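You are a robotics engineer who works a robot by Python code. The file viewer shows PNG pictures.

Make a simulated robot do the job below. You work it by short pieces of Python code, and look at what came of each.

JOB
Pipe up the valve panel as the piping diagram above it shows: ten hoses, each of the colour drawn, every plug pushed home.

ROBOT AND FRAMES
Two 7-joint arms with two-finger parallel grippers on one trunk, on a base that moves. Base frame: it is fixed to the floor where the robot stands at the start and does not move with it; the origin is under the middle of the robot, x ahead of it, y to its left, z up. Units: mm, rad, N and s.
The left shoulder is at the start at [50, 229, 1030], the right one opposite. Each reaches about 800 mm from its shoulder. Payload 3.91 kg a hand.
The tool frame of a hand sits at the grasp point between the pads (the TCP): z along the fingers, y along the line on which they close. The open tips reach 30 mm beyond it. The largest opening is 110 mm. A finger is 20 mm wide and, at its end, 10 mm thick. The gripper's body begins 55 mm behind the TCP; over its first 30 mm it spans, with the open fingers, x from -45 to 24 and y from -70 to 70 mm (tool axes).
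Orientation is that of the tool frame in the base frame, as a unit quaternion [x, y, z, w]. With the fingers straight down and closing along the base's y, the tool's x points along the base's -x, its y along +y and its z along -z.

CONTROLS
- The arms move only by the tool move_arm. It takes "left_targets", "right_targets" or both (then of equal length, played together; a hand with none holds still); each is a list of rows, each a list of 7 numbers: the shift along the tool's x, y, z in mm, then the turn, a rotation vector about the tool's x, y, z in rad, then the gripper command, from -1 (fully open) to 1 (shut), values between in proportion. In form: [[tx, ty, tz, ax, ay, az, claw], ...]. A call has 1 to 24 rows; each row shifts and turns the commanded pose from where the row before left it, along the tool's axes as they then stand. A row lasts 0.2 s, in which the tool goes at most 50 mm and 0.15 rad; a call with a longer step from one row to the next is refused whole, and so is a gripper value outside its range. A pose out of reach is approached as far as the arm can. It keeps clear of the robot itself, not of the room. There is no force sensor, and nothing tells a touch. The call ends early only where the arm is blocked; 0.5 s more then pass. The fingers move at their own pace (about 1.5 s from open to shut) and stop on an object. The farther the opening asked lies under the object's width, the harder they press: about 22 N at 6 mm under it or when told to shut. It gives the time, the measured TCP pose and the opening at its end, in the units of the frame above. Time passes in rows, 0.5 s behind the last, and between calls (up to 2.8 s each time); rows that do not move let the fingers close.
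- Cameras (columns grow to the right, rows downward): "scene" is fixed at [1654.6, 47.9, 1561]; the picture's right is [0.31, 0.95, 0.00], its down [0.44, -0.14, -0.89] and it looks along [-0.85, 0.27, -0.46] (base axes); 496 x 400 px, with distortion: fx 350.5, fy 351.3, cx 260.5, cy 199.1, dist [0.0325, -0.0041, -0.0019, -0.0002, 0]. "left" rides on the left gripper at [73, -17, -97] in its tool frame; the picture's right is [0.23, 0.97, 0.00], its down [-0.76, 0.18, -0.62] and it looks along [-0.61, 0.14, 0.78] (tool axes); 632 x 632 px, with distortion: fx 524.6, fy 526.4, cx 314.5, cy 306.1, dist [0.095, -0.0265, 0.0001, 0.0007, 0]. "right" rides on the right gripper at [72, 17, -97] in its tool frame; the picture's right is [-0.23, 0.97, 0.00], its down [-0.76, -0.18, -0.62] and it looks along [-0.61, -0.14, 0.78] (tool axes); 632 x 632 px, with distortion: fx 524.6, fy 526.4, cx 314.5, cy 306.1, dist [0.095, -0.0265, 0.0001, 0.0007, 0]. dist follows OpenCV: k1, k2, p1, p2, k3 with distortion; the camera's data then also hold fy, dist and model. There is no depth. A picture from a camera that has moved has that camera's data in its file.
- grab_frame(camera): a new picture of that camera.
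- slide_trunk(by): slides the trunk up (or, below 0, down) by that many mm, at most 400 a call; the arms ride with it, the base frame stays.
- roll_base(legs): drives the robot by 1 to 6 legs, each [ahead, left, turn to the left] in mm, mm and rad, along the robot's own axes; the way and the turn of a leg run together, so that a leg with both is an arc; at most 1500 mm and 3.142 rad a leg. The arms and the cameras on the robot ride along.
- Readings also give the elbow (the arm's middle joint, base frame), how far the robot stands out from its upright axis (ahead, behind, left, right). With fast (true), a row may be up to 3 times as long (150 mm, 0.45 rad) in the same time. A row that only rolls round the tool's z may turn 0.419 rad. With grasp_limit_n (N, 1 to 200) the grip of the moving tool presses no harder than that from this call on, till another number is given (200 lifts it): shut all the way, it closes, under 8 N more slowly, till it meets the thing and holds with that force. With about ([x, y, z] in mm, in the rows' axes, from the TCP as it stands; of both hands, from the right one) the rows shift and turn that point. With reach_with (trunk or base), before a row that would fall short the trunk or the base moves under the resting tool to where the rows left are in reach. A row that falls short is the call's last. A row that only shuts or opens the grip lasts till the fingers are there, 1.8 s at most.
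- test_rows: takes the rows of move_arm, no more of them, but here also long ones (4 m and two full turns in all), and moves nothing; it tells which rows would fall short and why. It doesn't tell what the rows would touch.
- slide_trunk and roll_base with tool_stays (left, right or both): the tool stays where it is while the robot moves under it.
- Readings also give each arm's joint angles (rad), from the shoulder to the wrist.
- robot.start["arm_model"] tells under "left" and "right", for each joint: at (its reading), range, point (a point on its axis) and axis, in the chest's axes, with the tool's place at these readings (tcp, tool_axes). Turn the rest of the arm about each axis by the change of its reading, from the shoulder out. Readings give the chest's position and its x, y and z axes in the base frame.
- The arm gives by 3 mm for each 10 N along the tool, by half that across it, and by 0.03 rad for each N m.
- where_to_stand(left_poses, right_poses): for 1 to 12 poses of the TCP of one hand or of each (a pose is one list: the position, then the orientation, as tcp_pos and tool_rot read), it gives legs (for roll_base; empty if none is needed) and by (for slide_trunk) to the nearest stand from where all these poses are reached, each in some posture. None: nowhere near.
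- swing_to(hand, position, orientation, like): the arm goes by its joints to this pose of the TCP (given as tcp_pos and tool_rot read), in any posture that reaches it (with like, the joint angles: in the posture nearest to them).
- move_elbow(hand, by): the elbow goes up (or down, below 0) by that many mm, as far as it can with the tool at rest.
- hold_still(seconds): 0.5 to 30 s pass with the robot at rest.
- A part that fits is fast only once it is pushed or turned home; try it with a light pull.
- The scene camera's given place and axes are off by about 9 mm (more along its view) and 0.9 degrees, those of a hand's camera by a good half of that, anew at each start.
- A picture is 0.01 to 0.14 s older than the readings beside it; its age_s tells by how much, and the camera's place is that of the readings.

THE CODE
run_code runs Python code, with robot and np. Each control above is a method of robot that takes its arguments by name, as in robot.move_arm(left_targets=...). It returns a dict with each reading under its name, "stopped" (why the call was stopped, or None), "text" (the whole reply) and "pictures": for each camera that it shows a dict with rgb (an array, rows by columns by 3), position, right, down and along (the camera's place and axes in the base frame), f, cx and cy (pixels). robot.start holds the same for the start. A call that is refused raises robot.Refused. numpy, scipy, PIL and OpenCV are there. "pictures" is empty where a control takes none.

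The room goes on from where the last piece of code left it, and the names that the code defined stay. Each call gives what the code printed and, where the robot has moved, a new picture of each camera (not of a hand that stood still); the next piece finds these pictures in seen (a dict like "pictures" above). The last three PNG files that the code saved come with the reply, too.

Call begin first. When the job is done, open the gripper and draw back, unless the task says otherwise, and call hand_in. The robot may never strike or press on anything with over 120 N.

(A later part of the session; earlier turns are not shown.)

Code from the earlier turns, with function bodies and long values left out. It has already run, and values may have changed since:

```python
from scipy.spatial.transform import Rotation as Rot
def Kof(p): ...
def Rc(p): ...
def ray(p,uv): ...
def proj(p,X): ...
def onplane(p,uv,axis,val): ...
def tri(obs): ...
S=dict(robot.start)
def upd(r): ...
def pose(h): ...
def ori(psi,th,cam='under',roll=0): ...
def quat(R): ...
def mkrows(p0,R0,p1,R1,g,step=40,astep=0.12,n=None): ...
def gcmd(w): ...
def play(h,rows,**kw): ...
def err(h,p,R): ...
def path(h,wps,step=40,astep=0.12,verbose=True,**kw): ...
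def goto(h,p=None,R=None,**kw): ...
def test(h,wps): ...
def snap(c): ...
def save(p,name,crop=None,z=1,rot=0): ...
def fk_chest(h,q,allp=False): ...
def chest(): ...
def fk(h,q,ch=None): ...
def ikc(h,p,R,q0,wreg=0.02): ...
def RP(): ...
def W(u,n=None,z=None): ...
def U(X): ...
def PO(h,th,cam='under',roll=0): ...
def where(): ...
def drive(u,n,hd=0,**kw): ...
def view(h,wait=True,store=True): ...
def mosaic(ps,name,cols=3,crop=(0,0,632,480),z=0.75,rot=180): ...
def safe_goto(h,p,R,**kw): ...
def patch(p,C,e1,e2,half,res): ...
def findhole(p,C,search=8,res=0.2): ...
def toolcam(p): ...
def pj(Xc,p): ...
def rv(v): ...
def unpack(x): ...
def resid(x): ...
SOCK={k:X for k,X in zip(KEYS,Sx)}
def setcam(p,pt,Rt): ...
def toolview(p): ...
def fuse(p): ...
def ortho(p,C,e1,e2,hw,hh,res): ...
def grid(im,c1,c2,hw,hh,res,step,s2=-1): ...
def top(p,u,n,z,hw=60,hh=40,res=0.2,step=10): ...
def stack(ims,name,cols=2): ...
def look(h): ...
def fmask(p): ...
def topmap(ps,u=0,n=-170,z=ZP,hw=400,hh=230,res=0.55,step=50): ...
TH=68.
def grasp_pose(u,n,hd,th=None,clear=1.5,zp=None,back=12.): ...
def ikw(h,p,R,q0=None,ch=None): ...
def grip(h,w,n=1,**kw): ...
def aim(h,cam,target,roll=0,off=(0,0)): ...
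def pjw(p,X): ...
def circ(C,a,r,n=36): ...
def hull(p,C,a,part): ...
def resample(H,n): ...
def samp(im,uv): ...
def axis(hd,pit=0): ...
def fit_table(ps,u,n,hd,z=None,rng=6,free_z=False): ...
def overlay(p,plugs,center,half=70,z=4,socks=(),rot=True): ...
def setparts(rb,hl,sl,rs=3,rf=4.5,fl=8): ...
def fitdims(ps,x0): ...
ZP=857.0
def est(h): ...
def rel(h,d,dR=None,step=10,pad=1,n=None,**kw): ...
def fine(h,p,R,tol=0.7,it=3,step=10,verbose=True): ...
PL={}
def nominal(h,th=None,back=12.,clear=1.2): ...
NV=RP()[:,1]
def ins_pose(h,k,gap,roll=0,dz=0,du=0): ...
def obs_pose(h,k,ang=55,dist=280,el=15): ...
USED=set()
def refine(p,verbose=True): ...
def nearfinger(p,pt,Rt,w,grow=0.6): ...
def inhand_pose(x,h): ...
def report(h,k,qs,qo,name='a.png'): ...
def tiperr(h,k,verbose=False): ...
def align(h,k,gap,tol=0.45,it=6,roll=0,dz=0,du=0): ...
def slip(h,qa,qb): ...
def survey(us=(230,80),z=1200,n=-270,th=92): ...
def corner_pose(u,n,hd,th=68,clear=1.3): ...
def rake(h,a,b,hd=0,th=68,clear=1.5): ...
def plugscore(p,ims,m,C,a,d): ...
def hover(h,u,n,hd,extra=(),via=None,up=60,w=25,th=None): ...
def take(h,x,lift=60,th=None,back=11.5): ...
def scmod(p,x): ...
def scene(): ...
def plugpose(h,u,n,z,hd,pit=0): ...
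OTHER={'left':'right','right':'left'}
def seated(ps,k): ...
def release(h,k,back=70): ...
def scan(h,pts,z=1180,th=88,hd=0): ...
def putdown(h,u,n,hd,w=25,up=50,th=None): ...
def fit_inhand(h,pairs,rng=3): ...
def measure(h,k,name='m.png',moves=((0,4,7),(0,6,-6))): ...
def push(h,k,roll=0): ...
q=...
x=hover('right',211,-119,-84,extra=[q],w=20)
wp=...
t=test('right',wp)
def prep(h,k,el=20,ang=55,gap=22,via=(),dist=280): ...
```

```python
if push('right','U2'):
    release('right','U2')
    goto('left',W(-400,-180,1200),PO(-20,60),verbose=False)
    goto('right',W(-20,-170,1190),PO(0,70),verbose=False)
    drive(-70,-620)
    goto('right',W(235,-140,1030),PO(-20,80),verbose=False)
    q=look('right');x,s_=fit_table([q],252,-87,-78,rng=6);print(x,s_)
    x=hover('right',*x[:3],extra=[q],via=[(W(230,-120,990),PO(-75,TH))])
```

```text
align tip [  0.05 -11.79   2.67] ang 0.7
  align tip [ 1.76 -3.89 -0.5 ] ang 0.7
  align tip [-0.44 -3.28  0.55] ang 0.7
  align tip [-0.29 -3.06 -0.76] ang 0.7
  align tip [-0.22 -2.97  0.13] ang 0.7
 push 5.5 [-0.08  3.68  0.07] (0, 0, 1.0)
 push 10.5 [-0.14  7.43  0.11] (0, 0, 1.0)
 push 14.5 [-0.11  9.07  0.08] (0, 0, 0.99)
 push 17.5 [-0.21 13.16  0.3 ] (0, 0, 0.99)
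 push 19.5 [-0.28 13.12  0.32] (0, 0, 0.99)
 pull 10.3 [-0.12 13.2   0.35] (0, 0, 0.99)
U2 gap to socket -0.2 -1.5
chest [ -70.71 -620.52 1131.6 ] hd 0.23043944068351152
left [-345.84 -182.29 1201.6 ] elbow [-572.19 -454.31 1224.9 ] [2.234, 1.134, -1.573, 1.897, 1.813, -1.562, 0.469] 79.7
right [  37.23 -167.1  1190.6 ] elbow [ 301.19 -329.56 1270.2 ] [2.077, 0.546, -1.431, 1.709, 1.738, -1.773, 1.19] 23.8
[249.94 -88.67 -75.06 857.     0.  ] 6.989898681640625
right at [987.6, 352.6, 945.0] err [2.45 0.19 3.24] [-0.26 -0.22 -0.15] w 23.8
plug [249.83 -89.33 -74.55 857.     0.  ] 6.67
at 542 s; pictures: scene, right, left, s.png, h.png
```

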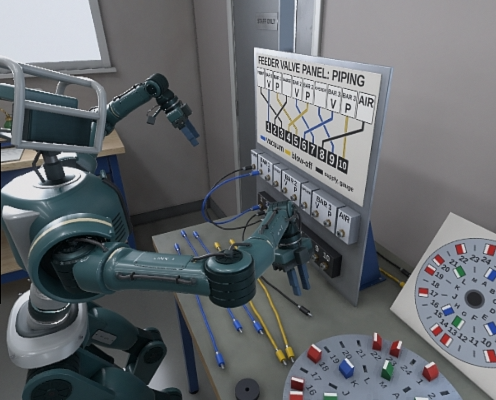

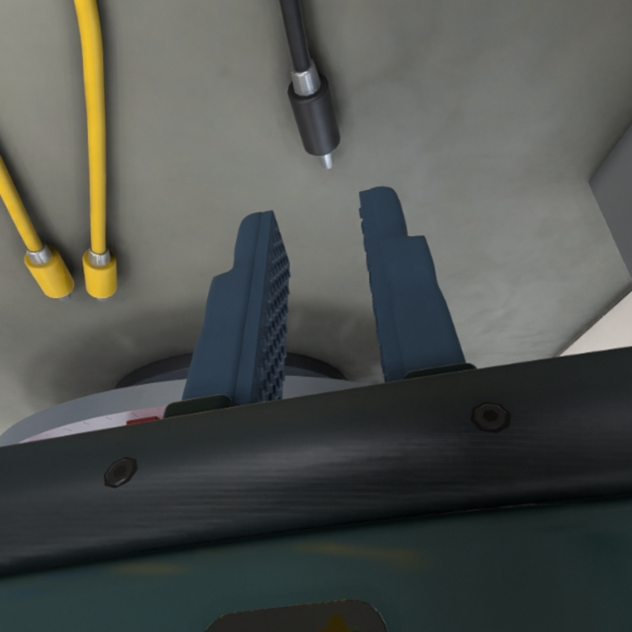

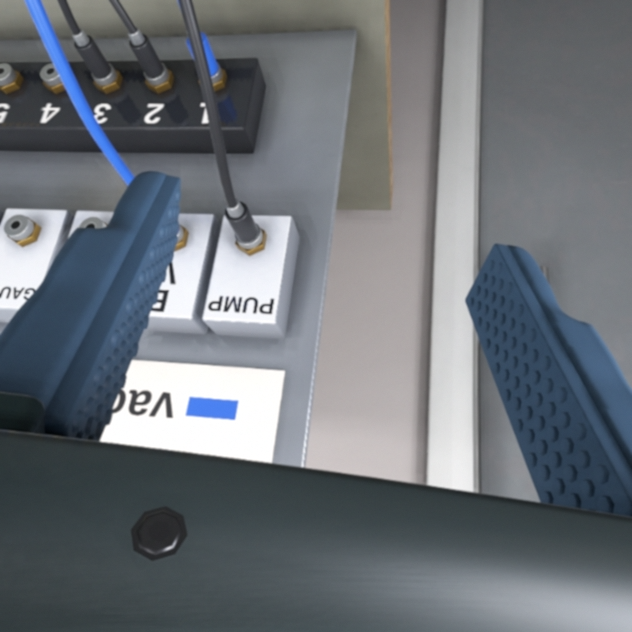

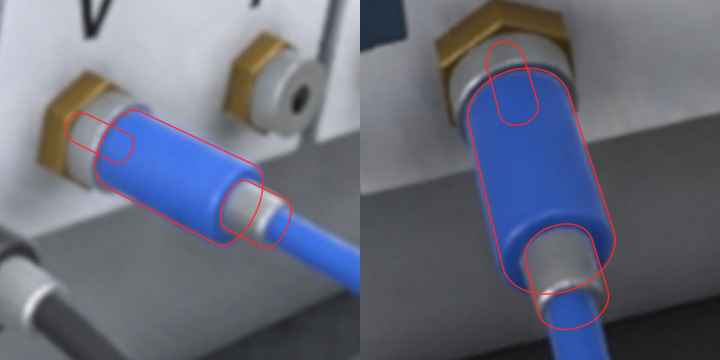

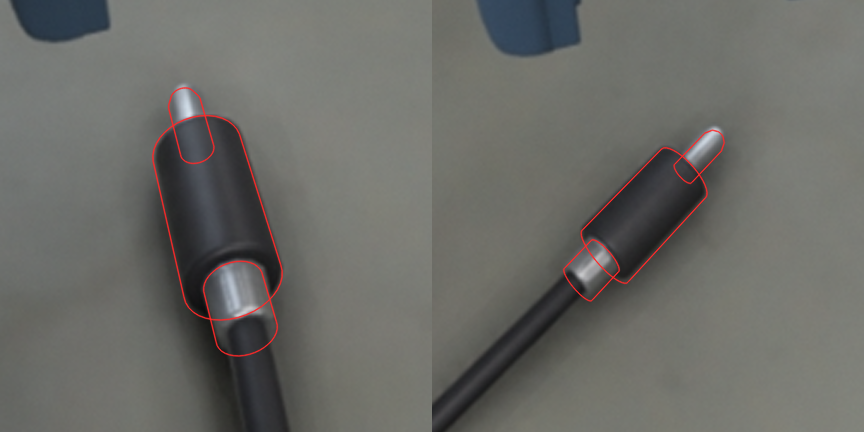

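```python
if take('right',x,back=12.5):
    wp=[(W(180,-180,1000),PO(-70,TH)),(W(50,-260,1040),PO(-45,TH)),(W(-60,-270,1090),PO(-20,TH)),(W(-84,-200,1120),PO(0,TH)),(W(-84,-110,1115),PO(0,TH))]
    prep('right','U4',via=wp,el=24)
```

```text
at grasp [-0.09 -0.82  0.17]
 width 12.8 12.8
right at [672.0, 341.4, 1096.8] err [-0.92  4.6  -2.92] [-0.14 -0.32 -0.01] w 12.8
 inhand: along 0.3 up -0.0 y 0.0 pitch 0.2 yaw -0.1 score 25.71 alts [(np.float64(24.98), np.float64(-4.3)), (np.float64(24.35), np.float64(-7.6)), (np.float64(24.0), np.float64(10.1))]
 finger corner behind body face by 5.6
 tip (u,n,z) from U4 [ 0.07 -8.29 -1.03] axis [ 0.08 57.3   0.17]
at 565 s; pictures: scene, right, left, m.png
```

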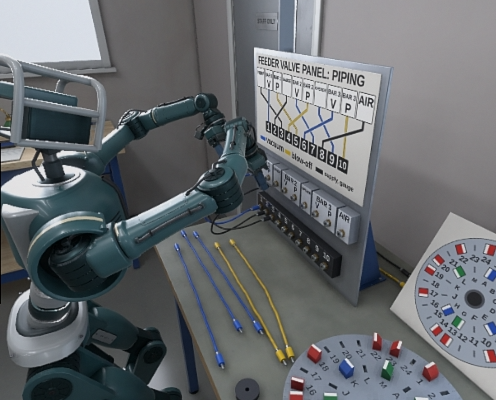

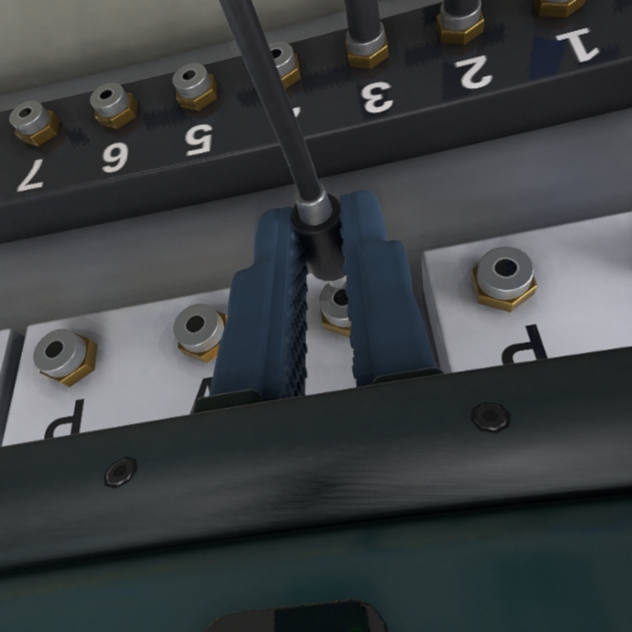

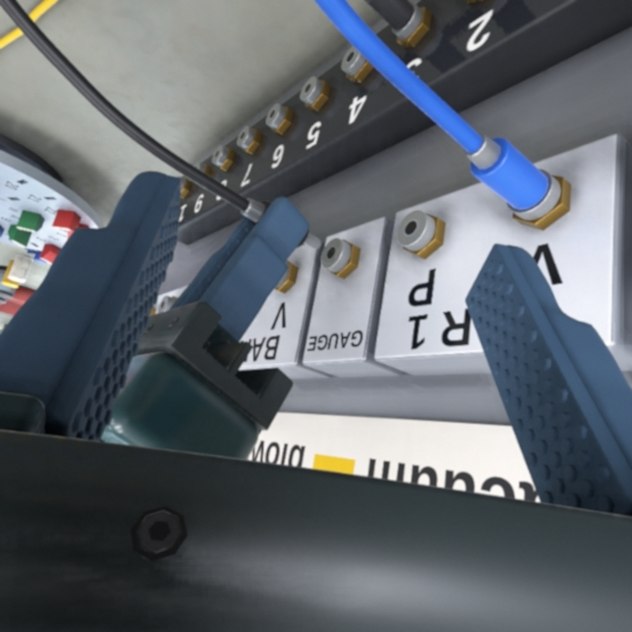

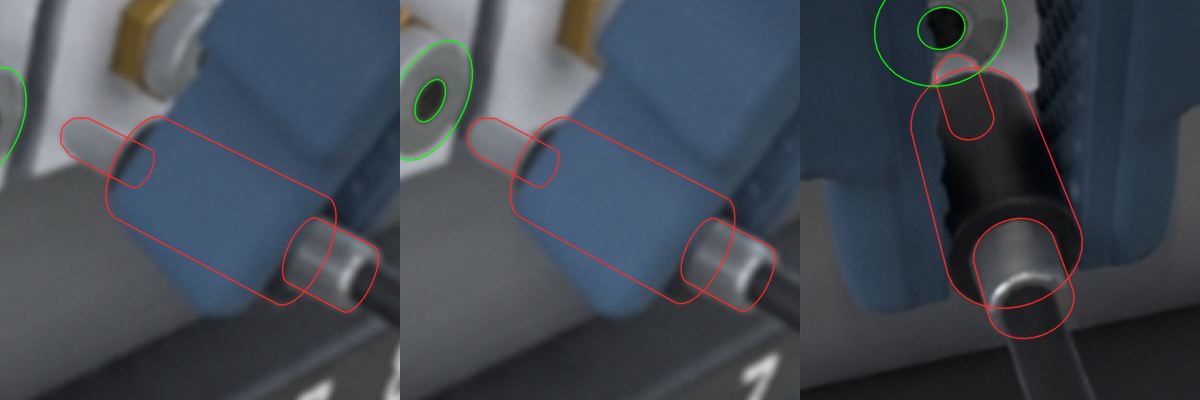

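```python
if push('right','U4'):
    release('right','U4')
    goto('right',W(60,-180,1200),PO(0,70),verbose=False)
    grip('right',110)
    safe_goto('right',*aim('right',W(260,-330,1100),W(-90,-110,990)),verbose=False)
    qa=look('right')
    grip('left',110)
    safe_goto('left',W(-120,-230,1260),PO(0,88),verbose=False)
    qb=look('left')
    mosaic([qa,qb],'a.png',z=1.1)
```

```text
align tip [ 0.08 -8.26 -1.08] ang 0.3
  align tip [-0.19 -3.55  0.36] ang 0.2
 push 5.5 [-0.01  3.56 -0.05] (0, 0, 1.0)
 push 10.5 [-0.    7.64 -0.07] (0, 0, 1.0)
 push 14.5 [-0.03  9.06 -0.05] (0, 0, 1.0)
 push 17.5 [-0.05 13.07 -0.03] (0, 0, 1.0)
 push 19.5 [-0.04 13.62  0.02] (0, 0, 1.0)
 pull 10.8 [ 0.02 13.62  0.09] (0, 0, 1.0)
U4 gap to socket -1.2 -1.5
at 589 s; pictures: scene, right, left, s.png, a.png
```

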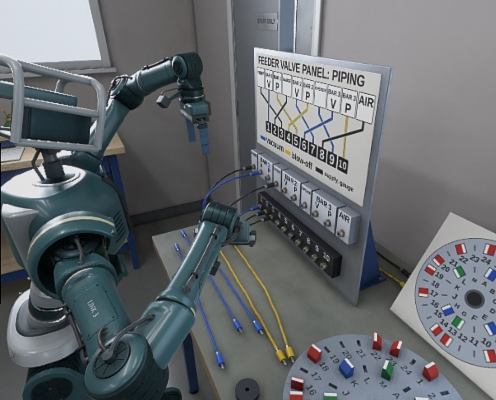

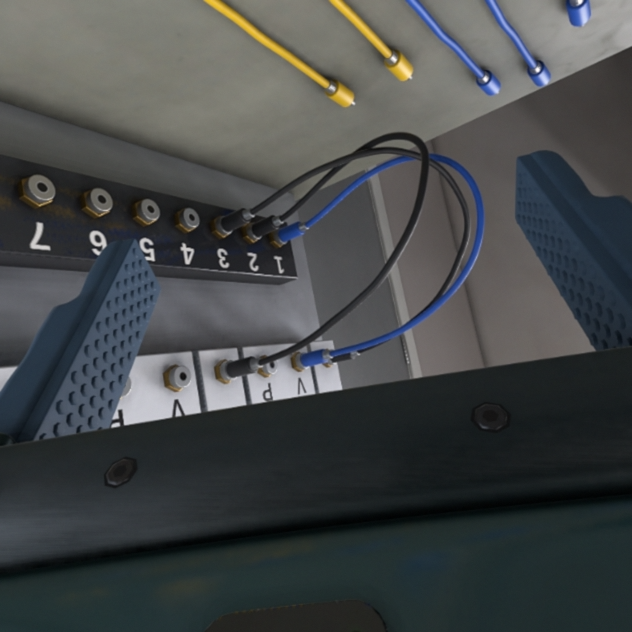

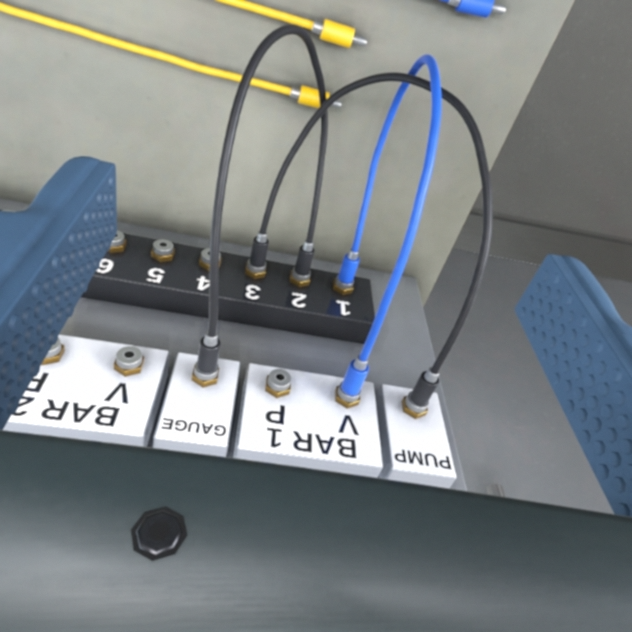

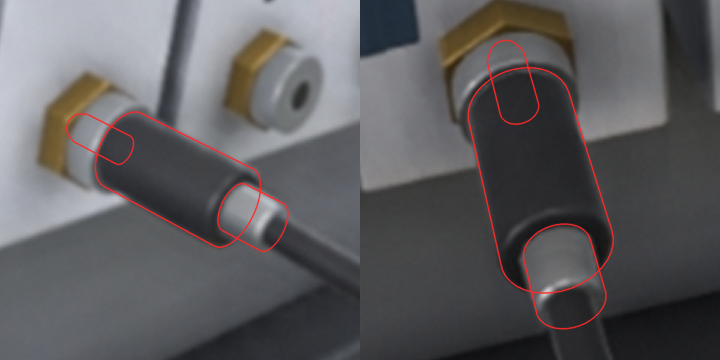

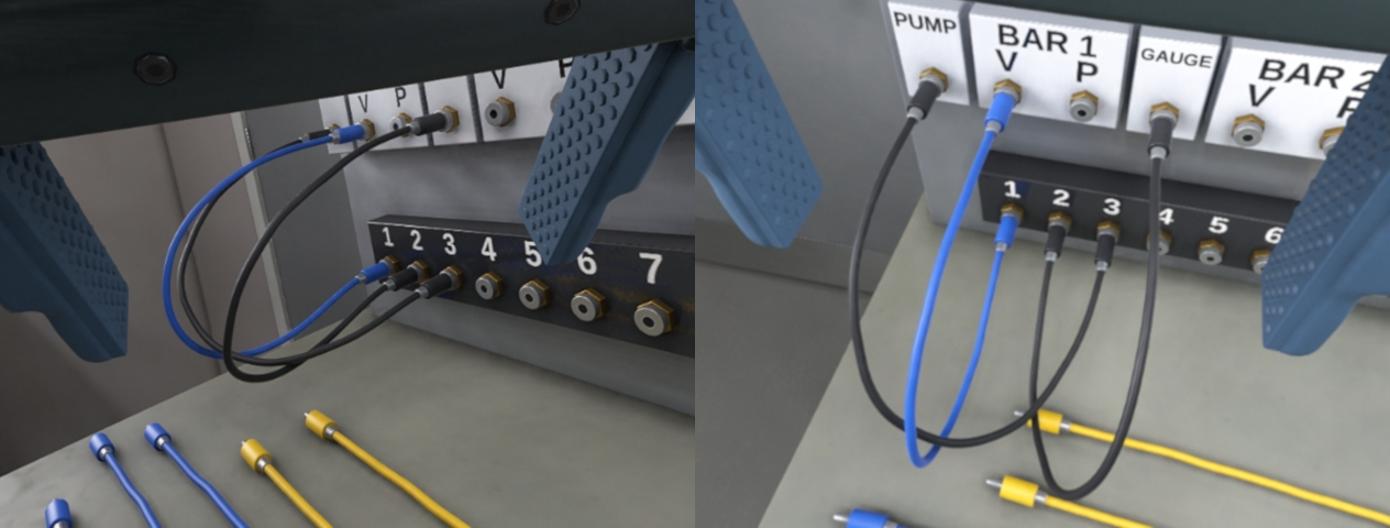

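```python
goto('left',W(-300,-230,1200),PO(0,70),verbose=False)
grip('right',0)
goto('right',W(250,-200,1020),PO(0,80),verbose=False)
rake('right',(255,-201),(255,-162),th=88)
grip('right',25)
goto('right',W(320,-215,1030),PO(-20,80),verbose=False)
q=look('right');save(top(q,310,-170,ZP,110,80,0.35),'a.png')
```

```text
down [ 0.31 -0.29  1.56]
at 606 s; pictures: scene, right, left, a.png
```

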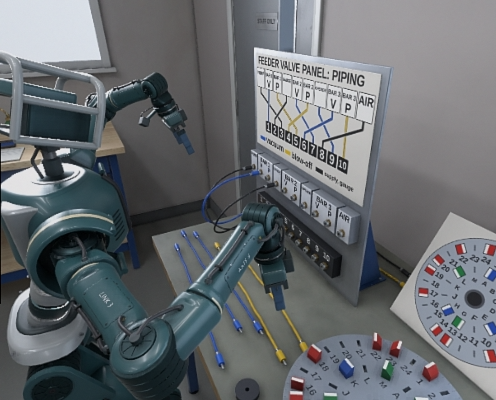

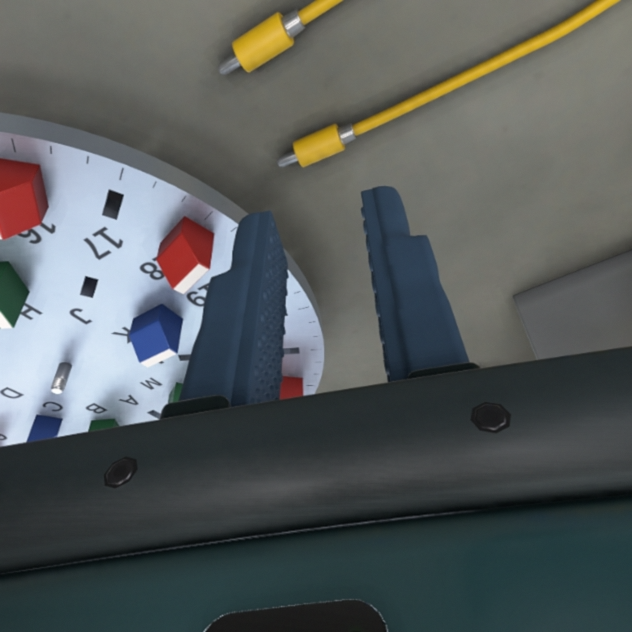

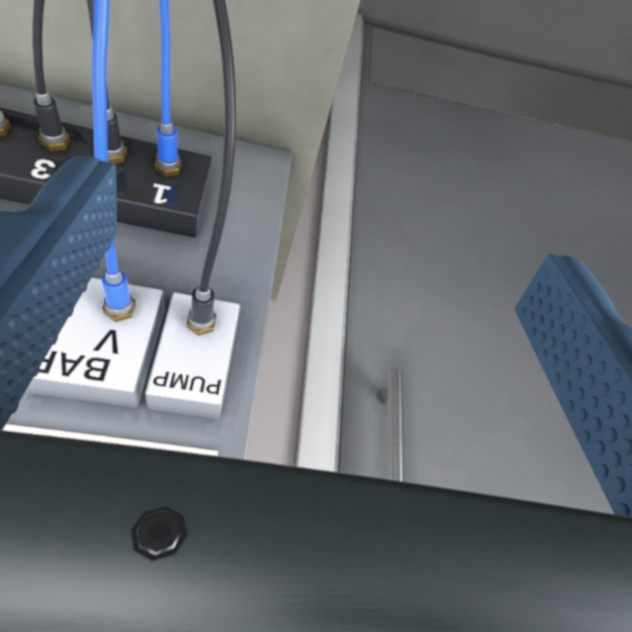

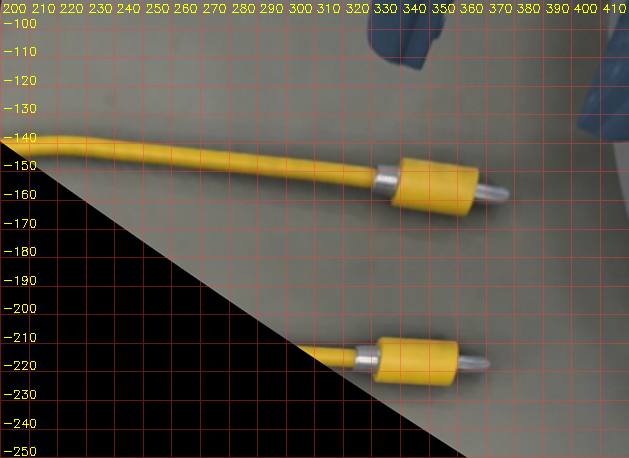

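```python
def trunk(z,h='right'):
    d=z-S['chest position'][2]
    if abs(d)>15: upd(robot.slide_trunk(by=float(d),tool_stays=h))
x=hover('right',352,-155,-97,extra=[q],via=[(W(320,-160,990),PO(-90,TH))])
if x is not None and take('right',x,back=12.5):
    path('right',[(W(310,-130,1050),PO(-90,TH))],step=16,verbose=False)
    trunk(1250)
    wp=[(W(290,-110,1250),PO(-70,55)),(W(270,-95,1385),PO(-30,45)),(W(300,-70,1385),PO(45,45))]
    t=test('right',wp);print(t)
    if 'every' in t:
        path('right',wp[:2],step=14,astep=0.06);path('right',wp[2:],step=8,astep=0.06);upd(robot.hold_still(seconds=6))
    where()
    lay=[(W(300,-70,1355),PO(45,45)),(W(240,-65,1335),PO(60,50)),(W(150,-70,1260),PO(65,58)),(W(80,-80,1160),PO(60,65)),(W(45,-85,1060),PO(40,TH)),ins_pose('right','L6',30,roll=20)]
    print(test('right',lay+[ins_pose('right','L4',25,roll=45),ins_pose('right','L4',-22,roll=45)]))
    p,R=ins_pose('right','L4',25,roll=45);print(U(p),R[:,2]@RP())
```

```text
plug [ 351.58 -155.88  -98.2   857.      0.  ] 7.65
 at grasp [ 0.16 -0.86 -0.28]
 width 13.0 13.0
every row is in reach
right at [1028.8, 358.8, 1386.6] err [ 0.92 -0.34  1.6 ] [0.31 0.37 0.05] w 13.0
right at [1054.0, 389.3, 1384.4] err [ 0.47  0.72 -0.6 ] [ 0.04  0.13 -0.08] w 13.0
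chest [ -69.49 -620.51 1251.6 ] hd 0.23043944068351152
left [-300.36 -228.9  1314.7 ] elbow [-543.91 -443.46 1392.1 ] [2.414, 0.965, -1.728, 1.979, 1.936, -1.688, 1.009] 110.1
right [ 300.43  -69.64 1384.7 ] elbow [ 410.16 -417.17 1354.6 ] [2.15, 1.005, -1.56, 1.117, 2.08, -1.487, -0.527] 13.0
every row is in reach
[-48.69 -63.12 952.09] [-0.66  0.38 -0.66]
at 638 s; pictures: scene, right, left, h.png
```

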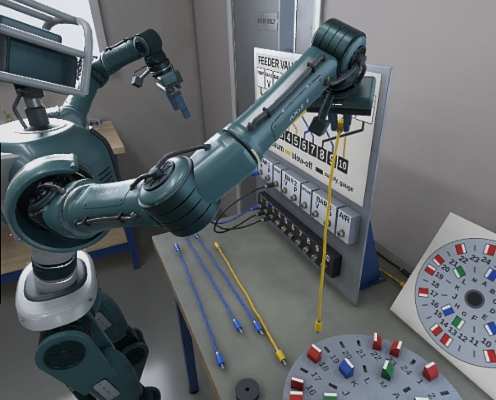

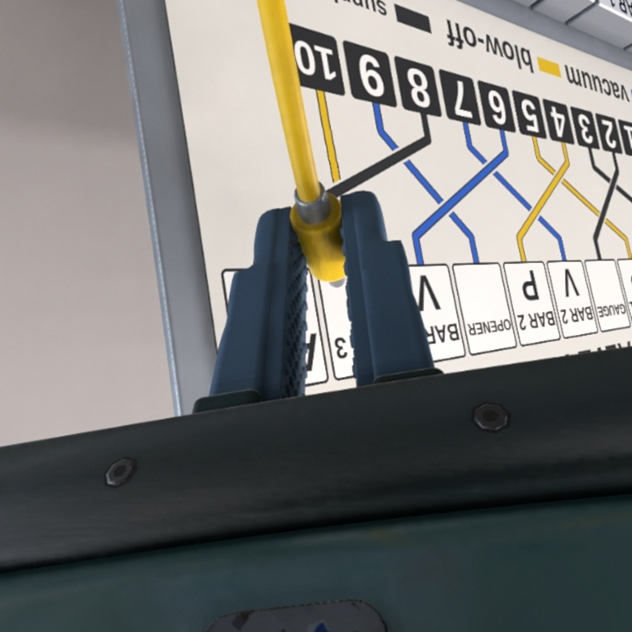

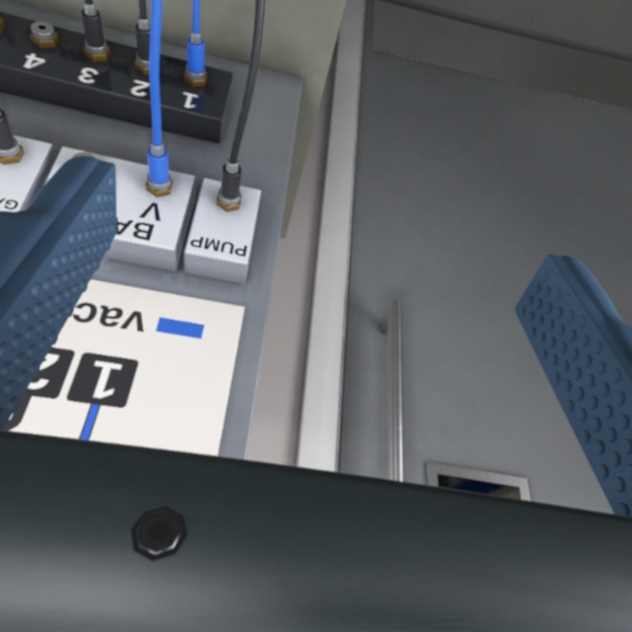

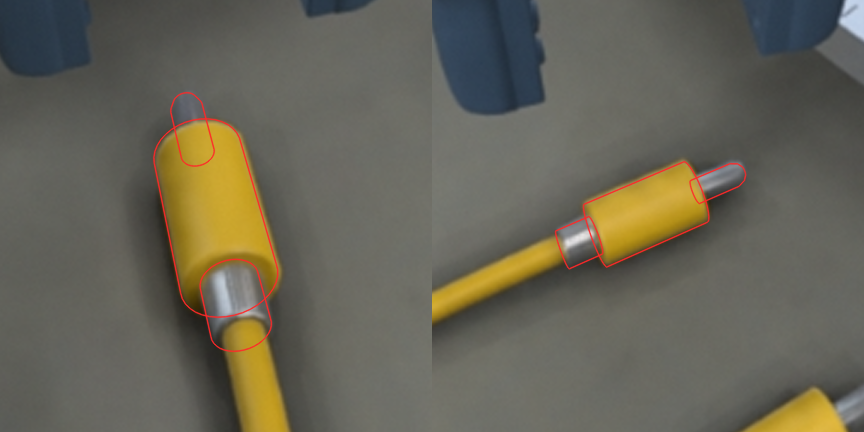

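```python
path('right',lay[:4],step=14,astep=0.06,verbose=False)
trunk(1130)
goto('left',W(-200,-200,1220),PO(-30,60),verbose=False)
prep('right','U7',el=24,via=[(W(84,-85,1115),PO(20,TH))])
```

```text
inhand: along -0.1 up -0.6 y 0.0 pitch -1.4 yaw -0.1 score 26.72 alts [(np.float64(26.7), np.float64(-1.2)), (np.float64(26.65), np.float64(-1.3)), (np.float64(25.22), np.float64(9.4))]
 finger corner behind body face by 4.8
 tip (u,n,z) from U7 [  0.8  -12.05  -1.38] axis [ 0.31 57.28 -1.66]
at 659 s; pictures: scene, right, left, m.png
```

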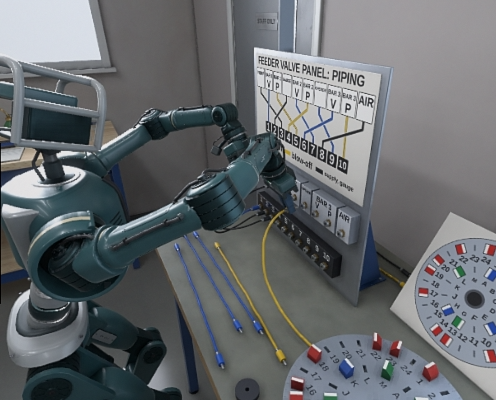

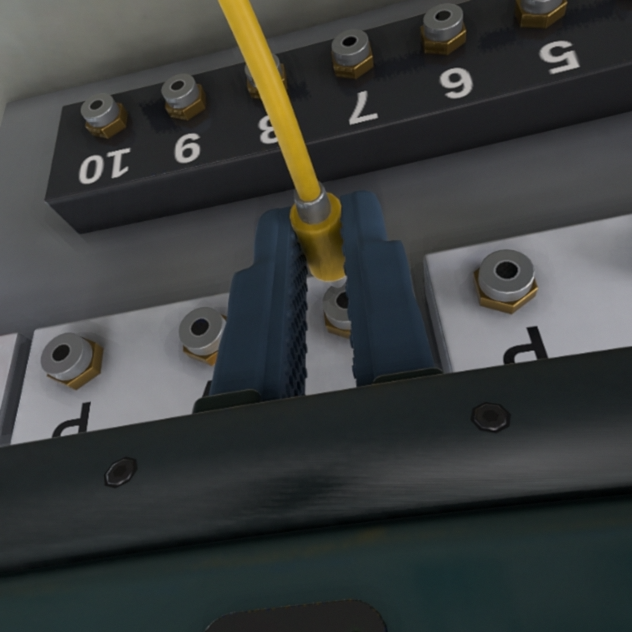

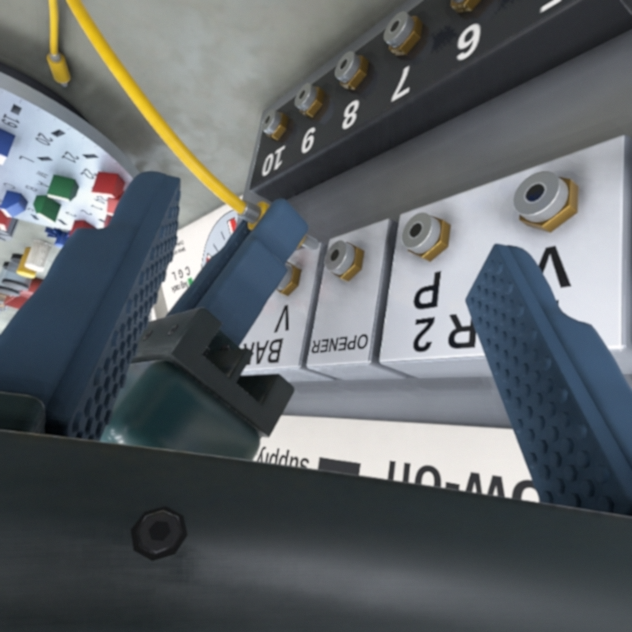

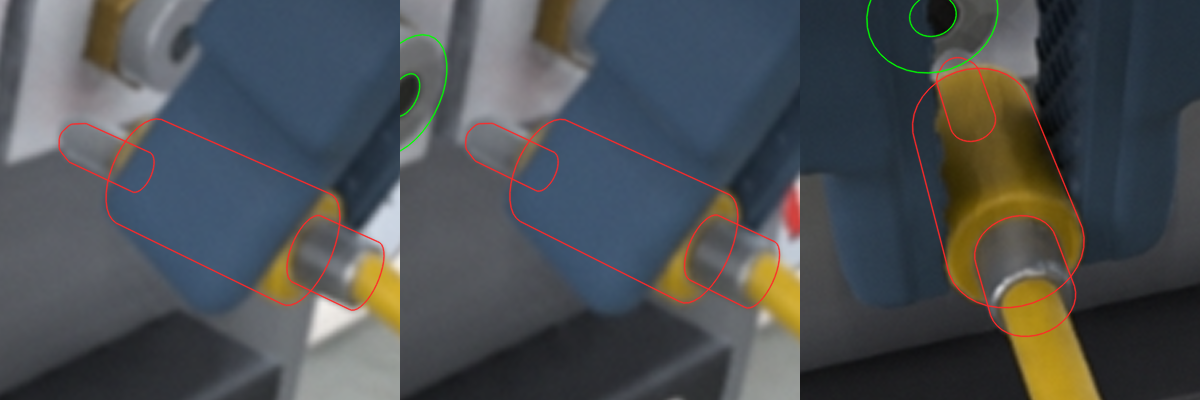

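```python
PL['right']=inhand_pose([0,0.3,0,1.2/3,0],'right')
path('left',[(W(-120,-130,1200),PO(-45,58)),(W(-230,-210,1220),PO(-20,65))],verbose=False)
wp=[ins_pose('right','U7',45),ins_pose('right','L7',45,roll=30,dz=30),ins_pose('right','L5',25,roll=45),ins_pose('right','L4',16,roll=45)]
t=test('right',wp+[ins_pose('right','L4',-22,roll=45)]);print(t)
if 'every' in t:
    path('right',wp,step=12,astep=0.06)
    safe_goto('left',*aim('left',W(-200,-310,1160),SOCK['L4']))
    e,qs=tiperr('right','L4',True);qo=refine(look('left'));report('right','L4',qs,qo);where()
```

```text
left at [546.6, 165.4, 1223.2] err [-5.87 -0.83  3.2 ] [ 0.01 -0.03  0.14] w 79.9
every row is in reach
right at [707.8, 350.3, 953.1] err [1.07 1.36 0.64] [-0.08 -0.13 -0.18] w 13.0
left at [615.1, 175.2, 1107.1] err [-0.02  0.37 -0.9 ] [ 0.2   0.21 -0.17] w 79.9
 refine right no holes
 refine left ['U3', 'L4', 'U5', 'U6'] [ 0.13  0.19 -0.36] res 0.12056538107628967
 tip (u,n,z) from L4 [  0.36 -14.9    0.04] axis [ 0.26 57.3  -0.08]
chest [ -69.25 -619.64 1132.2 ] hd 0.23043944068351152
left [-167.09 -210.73 1107.3 ] elbow [-499.97 -372.44 1259.1 ] [2.152, 0.768, -1.709, 2.1, 1.78, -1.25, 0.853] 79.9
right [-47.8  -52.76 952.6 ] elbow [ 307.06 -298.09 1153.8 ] [1.67, 0.571, -1.883, 1.595, 1.716, -0.456, 1.124] 13.0
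at 670 s; pictures: scene, right, left, a.png
```

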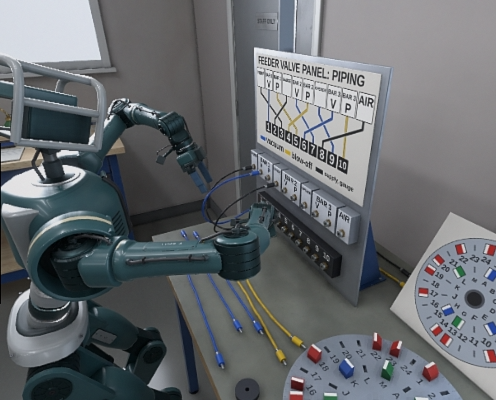

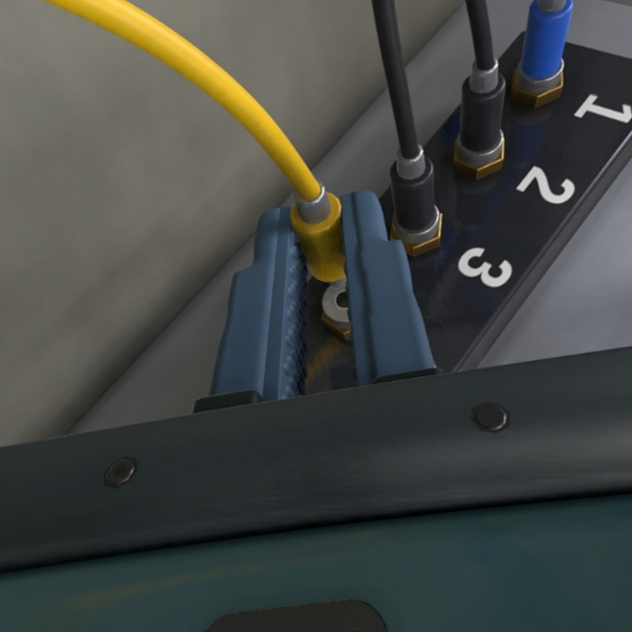

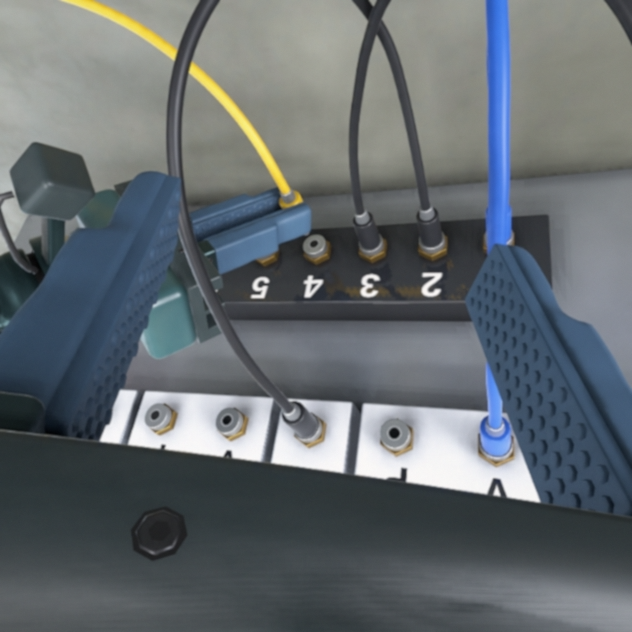

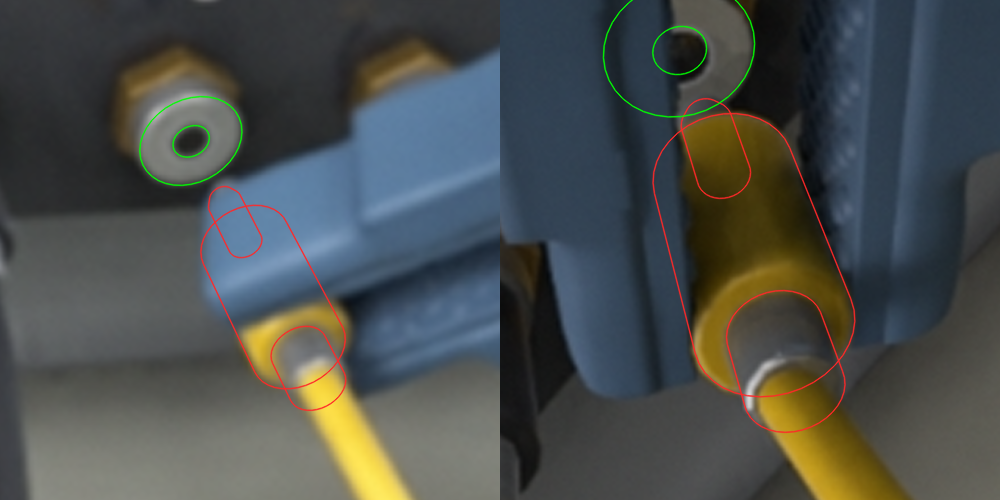

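```python
def release(h,k,back=70,d=None):
    grip(h,24);USED.add(k)
    rel(h,-pose(h)[1][:,2]*back if d is None else RP()@np.array(d,float),step=15)
    qo=refine(look(OTHER[h]),False);qs=refine(look(h),False);print(k,'gap to socket',seated([qo],k),seated([qs],k))
    C=SOCK[k]-NV*12.4
    stack([overlay(q,[(C,NV)],C,half=60,z=3,socks=[]) for q in(qo,qs)],'s.png')
if push('right','L4',roll=45): release('right','L4')
```

```text
align tip [  0.35 -14.93   0.04] ang 0.3
  align tip [ 0.48 -3.82 -0.77] ang 0.3
  align tip [ 1.48 -3.43  0.18] ang 0.3
  align tip [-1.1  -2.33  0.04] ang 0.2
  align tip [-0.34 -3.7   0.56] ang 0.2
  align tip [ 1.04 -3.45 -0.38] ang 0.4
  align tip [-0.72 -3.39 -0.15] ang 0.3
 push 5.5 [ 0.07  3.36 -0.15] (0, 1, 0.98)
 push 10.5 [-0.65  7.74 -0.44] (0, 0, 0.98)
 push 14.5 [-0.07  8.7  -0.28] (0, 0, 0.98)
 push 17.5 [-0.04 13.4  -0.04] (0, 0, 0.98)
 push 19.5 [-0.56 13.39 -0.12] (0, 0, 0.99)
 pull 10.6 [-0.3  14.08 -0.29] (0, 1, 0.98)
L4 gap to socket -1.0 0.8
at 692 s; pictures: scene, right, s.png
```

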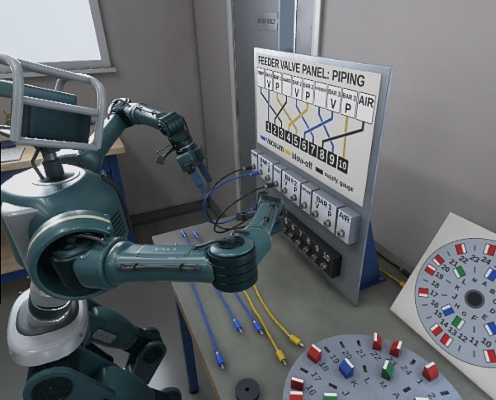

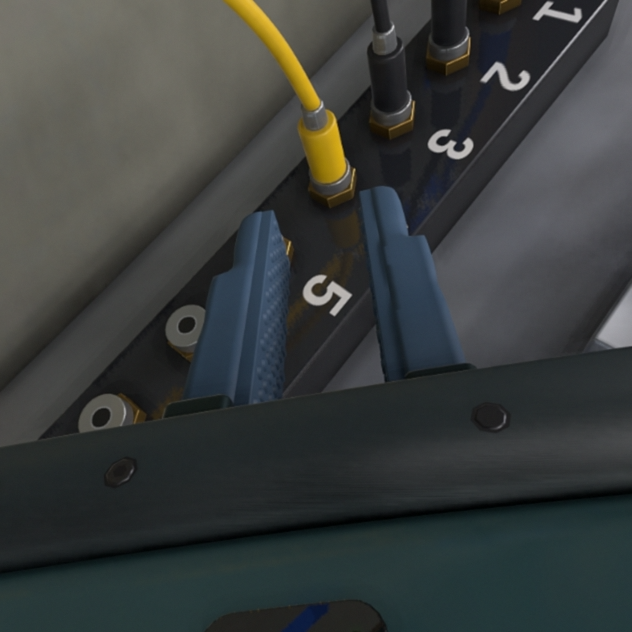

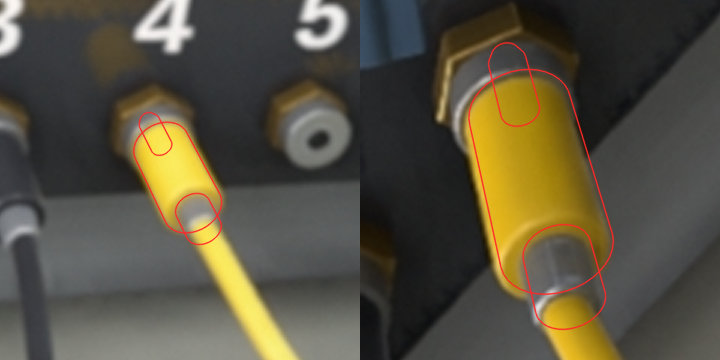

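```python
def align(h,k,gap,tol=0.5,it=6,roll=0,dz=0,du=0):
    log=[]
    for i in range(it):
        e,qs=tiperr(h,k);pt,Rt=qs['tool'];p,R=ins_pose(h,k,gap,roll,dz,du)
        ea=np.degrees(np.linalg.norm(Rot.from_matrix(R@Rt.T).as_rotvec()));log.append(round(float(np.hypot(e[0]-du,e[2]-dz)),1))
        if (log[-1]<tol and abs(e[1]+gap)<1.5 and ea<1.2) or i==it-1: break
        d=(np.array([du,-gap,dz])-e)
        if ea>0.8: rel(h,p-pt,R@Rt.T,step=6)
        else: rel(h,(d*(0.65 if np.linalg.norm(d)<2.5 else 1))@RP().T,step=6)
    print(' align',log,e)
    return e,qs
path('right',[(W(100,-130,1080),PO(10,TH)),(W(140,-220,1180),PO(0,80))],verbose=False)
goto('left',W(-300,-230,1200),PO(0,70),verbose=False)
grip('right',110)
MP=scan('right',[(90,-300),(280,-290)])
save(topmap(MP,u=140,n=-200,hw=280,hh=150,res=0.5),'a.png')
```

```text
at 701 s; pictures: scene, right, left, a.png
```

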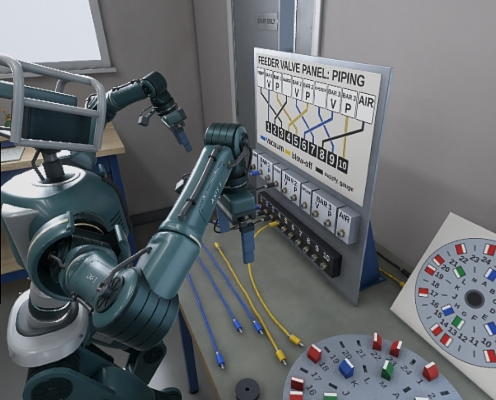

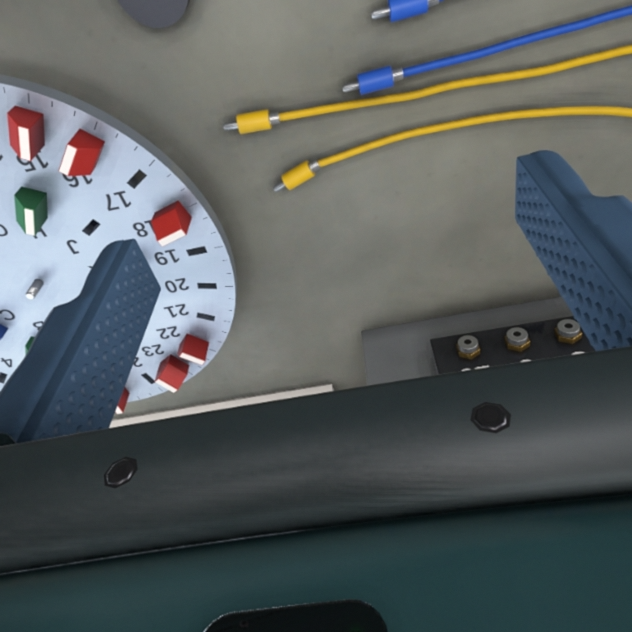

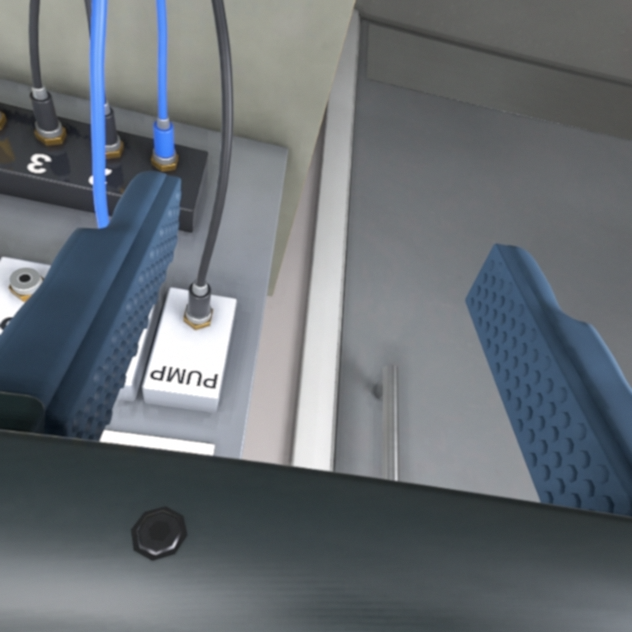

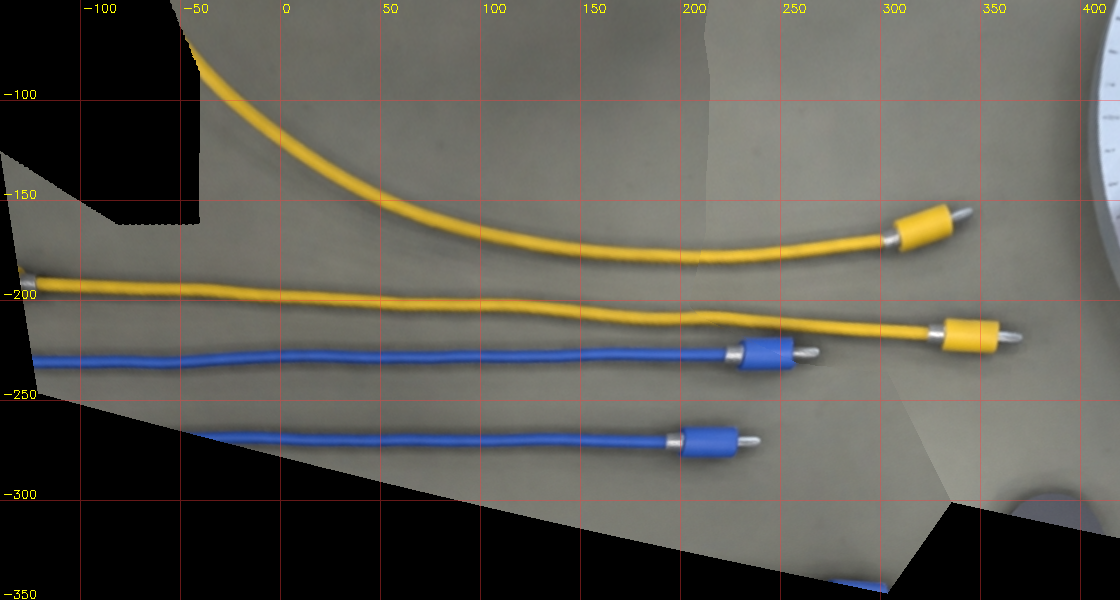

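```python
x=hover('right',345,-218,-92,extra=[MP[1]],via=[(W(310,-215,1010),PO(-85,TH))])
if x is not None and take('right',x,back=12.5):
    path('right',[(W(310,-200,1050),PO(-90,TH))],step=16,verbose=False)
    trunk(1250)
    wp=[(W(300,-180,1250),PO(-70,55)),(W(280,-160,1385),PO(-30,45)),(W(315,-140,1385),PO(45,45))]
    lay=[(W(315,-140,1355),PO(45,45)),(W(255,-125,1335),PO(55,50)),(W(170,-110,1260),PO(55,58)),(W(100,-95,1160),PO(45,65))]
    t=test('right',wp+lay);print(t)
    if 'every' in t:
        path('right',wp[:2],step=14,astep=0.06,verbose=False);path('right',wp[2:],step=8,astep=0.06,verbose=False);upd(robot.hold_still(seconds=6))
        path('right',lay,step=14,astep=0.06,verbose=False)
        trunk(1130)
        goto('left',W(-200,-200,1220),PO(-30,60),verbose=False)
        prep('right','U7',el=20,via=[(W(84,-85,1115),PO(20,TH))])
```

```text
plug [ 345.3  -216.1   -94.27  857.      0.  ] 7.92
 at grasp [-0.65 -0.99 -0.31]
 width 13.0 13.0
every row is in reach
 inhand: along -0.9 up 0.0 y 0.1 pitch 0.6 yaw 0.1 score 26.63 alts [(np.float64(26.62), np.float64(0.5)), (np.float64(26.54), np.float64(-2.0)), (np.float64(25.12), np.float64(12.8))]
 finger corner behind body face by 4.8
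 tip (u,n,z) from U7 [ -1.22 -12.56   2.67] axis [-0.09 57.29  0.9 ]
at 755 s; pictures: scene, right, left, h.png, m.png
```

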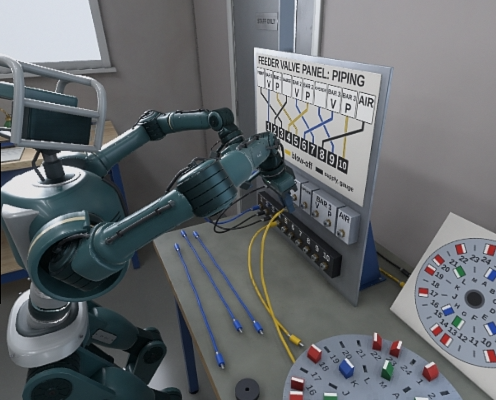

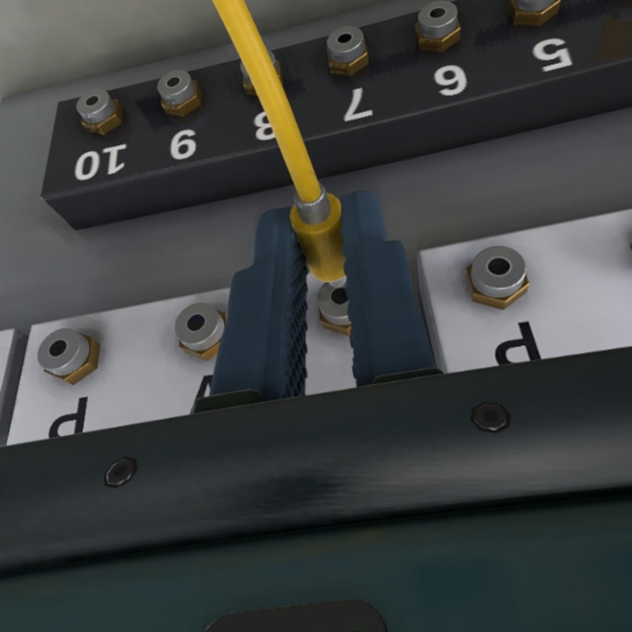

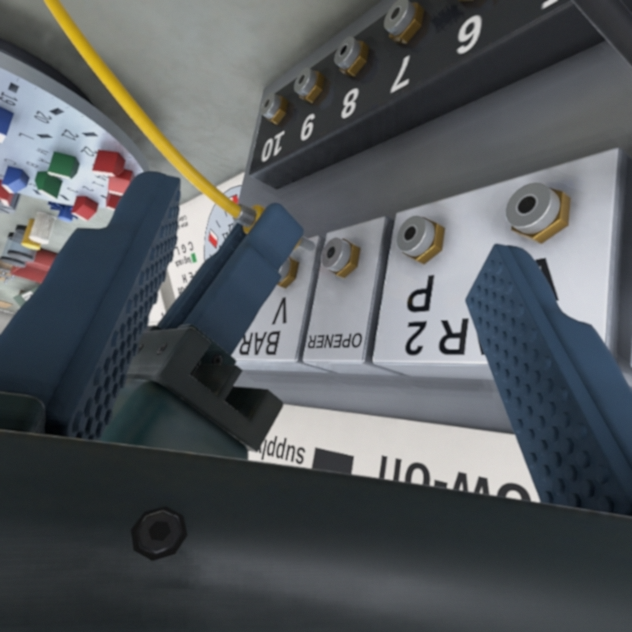

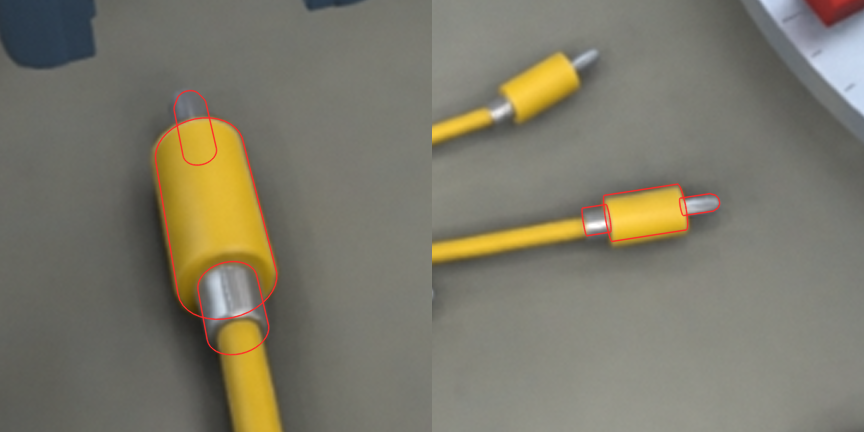

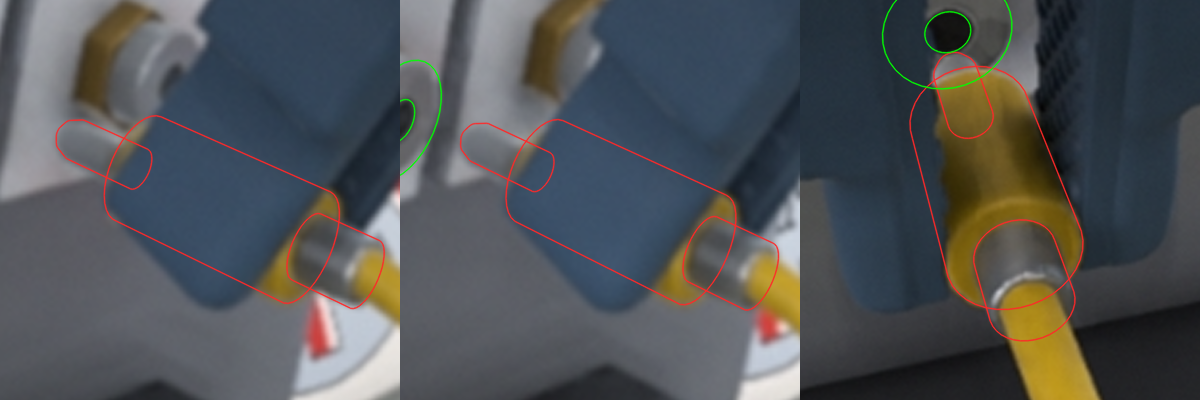

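```python
def lower(k,roll,via,cam=None,h='right'):
    path('left',[(W(U(pose('left')[0])+[-70,-40,55]),PO(-45,58)),(W(U(pose('left')[0])+[-150,-110,70]),PO(-20,65))],verbose=False)
    wp=list(via)+[ins_pose(h,k,16,roll=roll)]
    t=test(h,wp+[ins_pose(h,k,-22,roll=roll)])
    if 'every' not in t: print(t);return False
    path(h,wp,step=12,astep=0.06,verbose=False)
    safe_goto('left',*aim('left',cam if cam is not None else SOCK[k]+RP()@np.array([-130,-310,240.]),SOCK[k]),verbose=False)
    e,qs=tiperr(h,k,True);qo=refine(look('left'));report(h,k,qs,qo,'m.png');return True
if lower('L5',30,[ins_pose('right','U7',45),ins_pose('right','L6',45,roll=25,dz=40)]):
    if push('right','L5',roll=30): release('right','L5')
```

```text
refine right no holes
 refine left ['U3', 'L5', 'U5', 'U6', 'U7'] [ 0.31 -0.21  0.11] res 0.1265452595756642
 tip (u,n,z) from L5 [  1.32 -16.74   0.83] axis [-0.38 57.3  -0.26]
 align [1.6, 1.2, 0.4] [ 0.18 -3.85 -0.41]
 push 5.5 [-0.29  4.37  0.65] (0, 0, 0.99)
 push 10.5 [0.08 8.12 0.29] (0, 0, 0.99)
 push 14.5 [ 0.21 10.15  0.4 ] (0, 0, 0.99)
 push 17.5 [-0.87 13.45  0.17] (0, 0, 0.99)
 push 19.5 [-0.75 13.46  0.28] (0, -1, 0.98)
 pull 10.7 [-0.53 13.31  0.56] (0, -1, 0.99)
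L5 gap to socket -1.2 -0.3
at 780 s; pictures: scene, right, left, m.png, s.png
```

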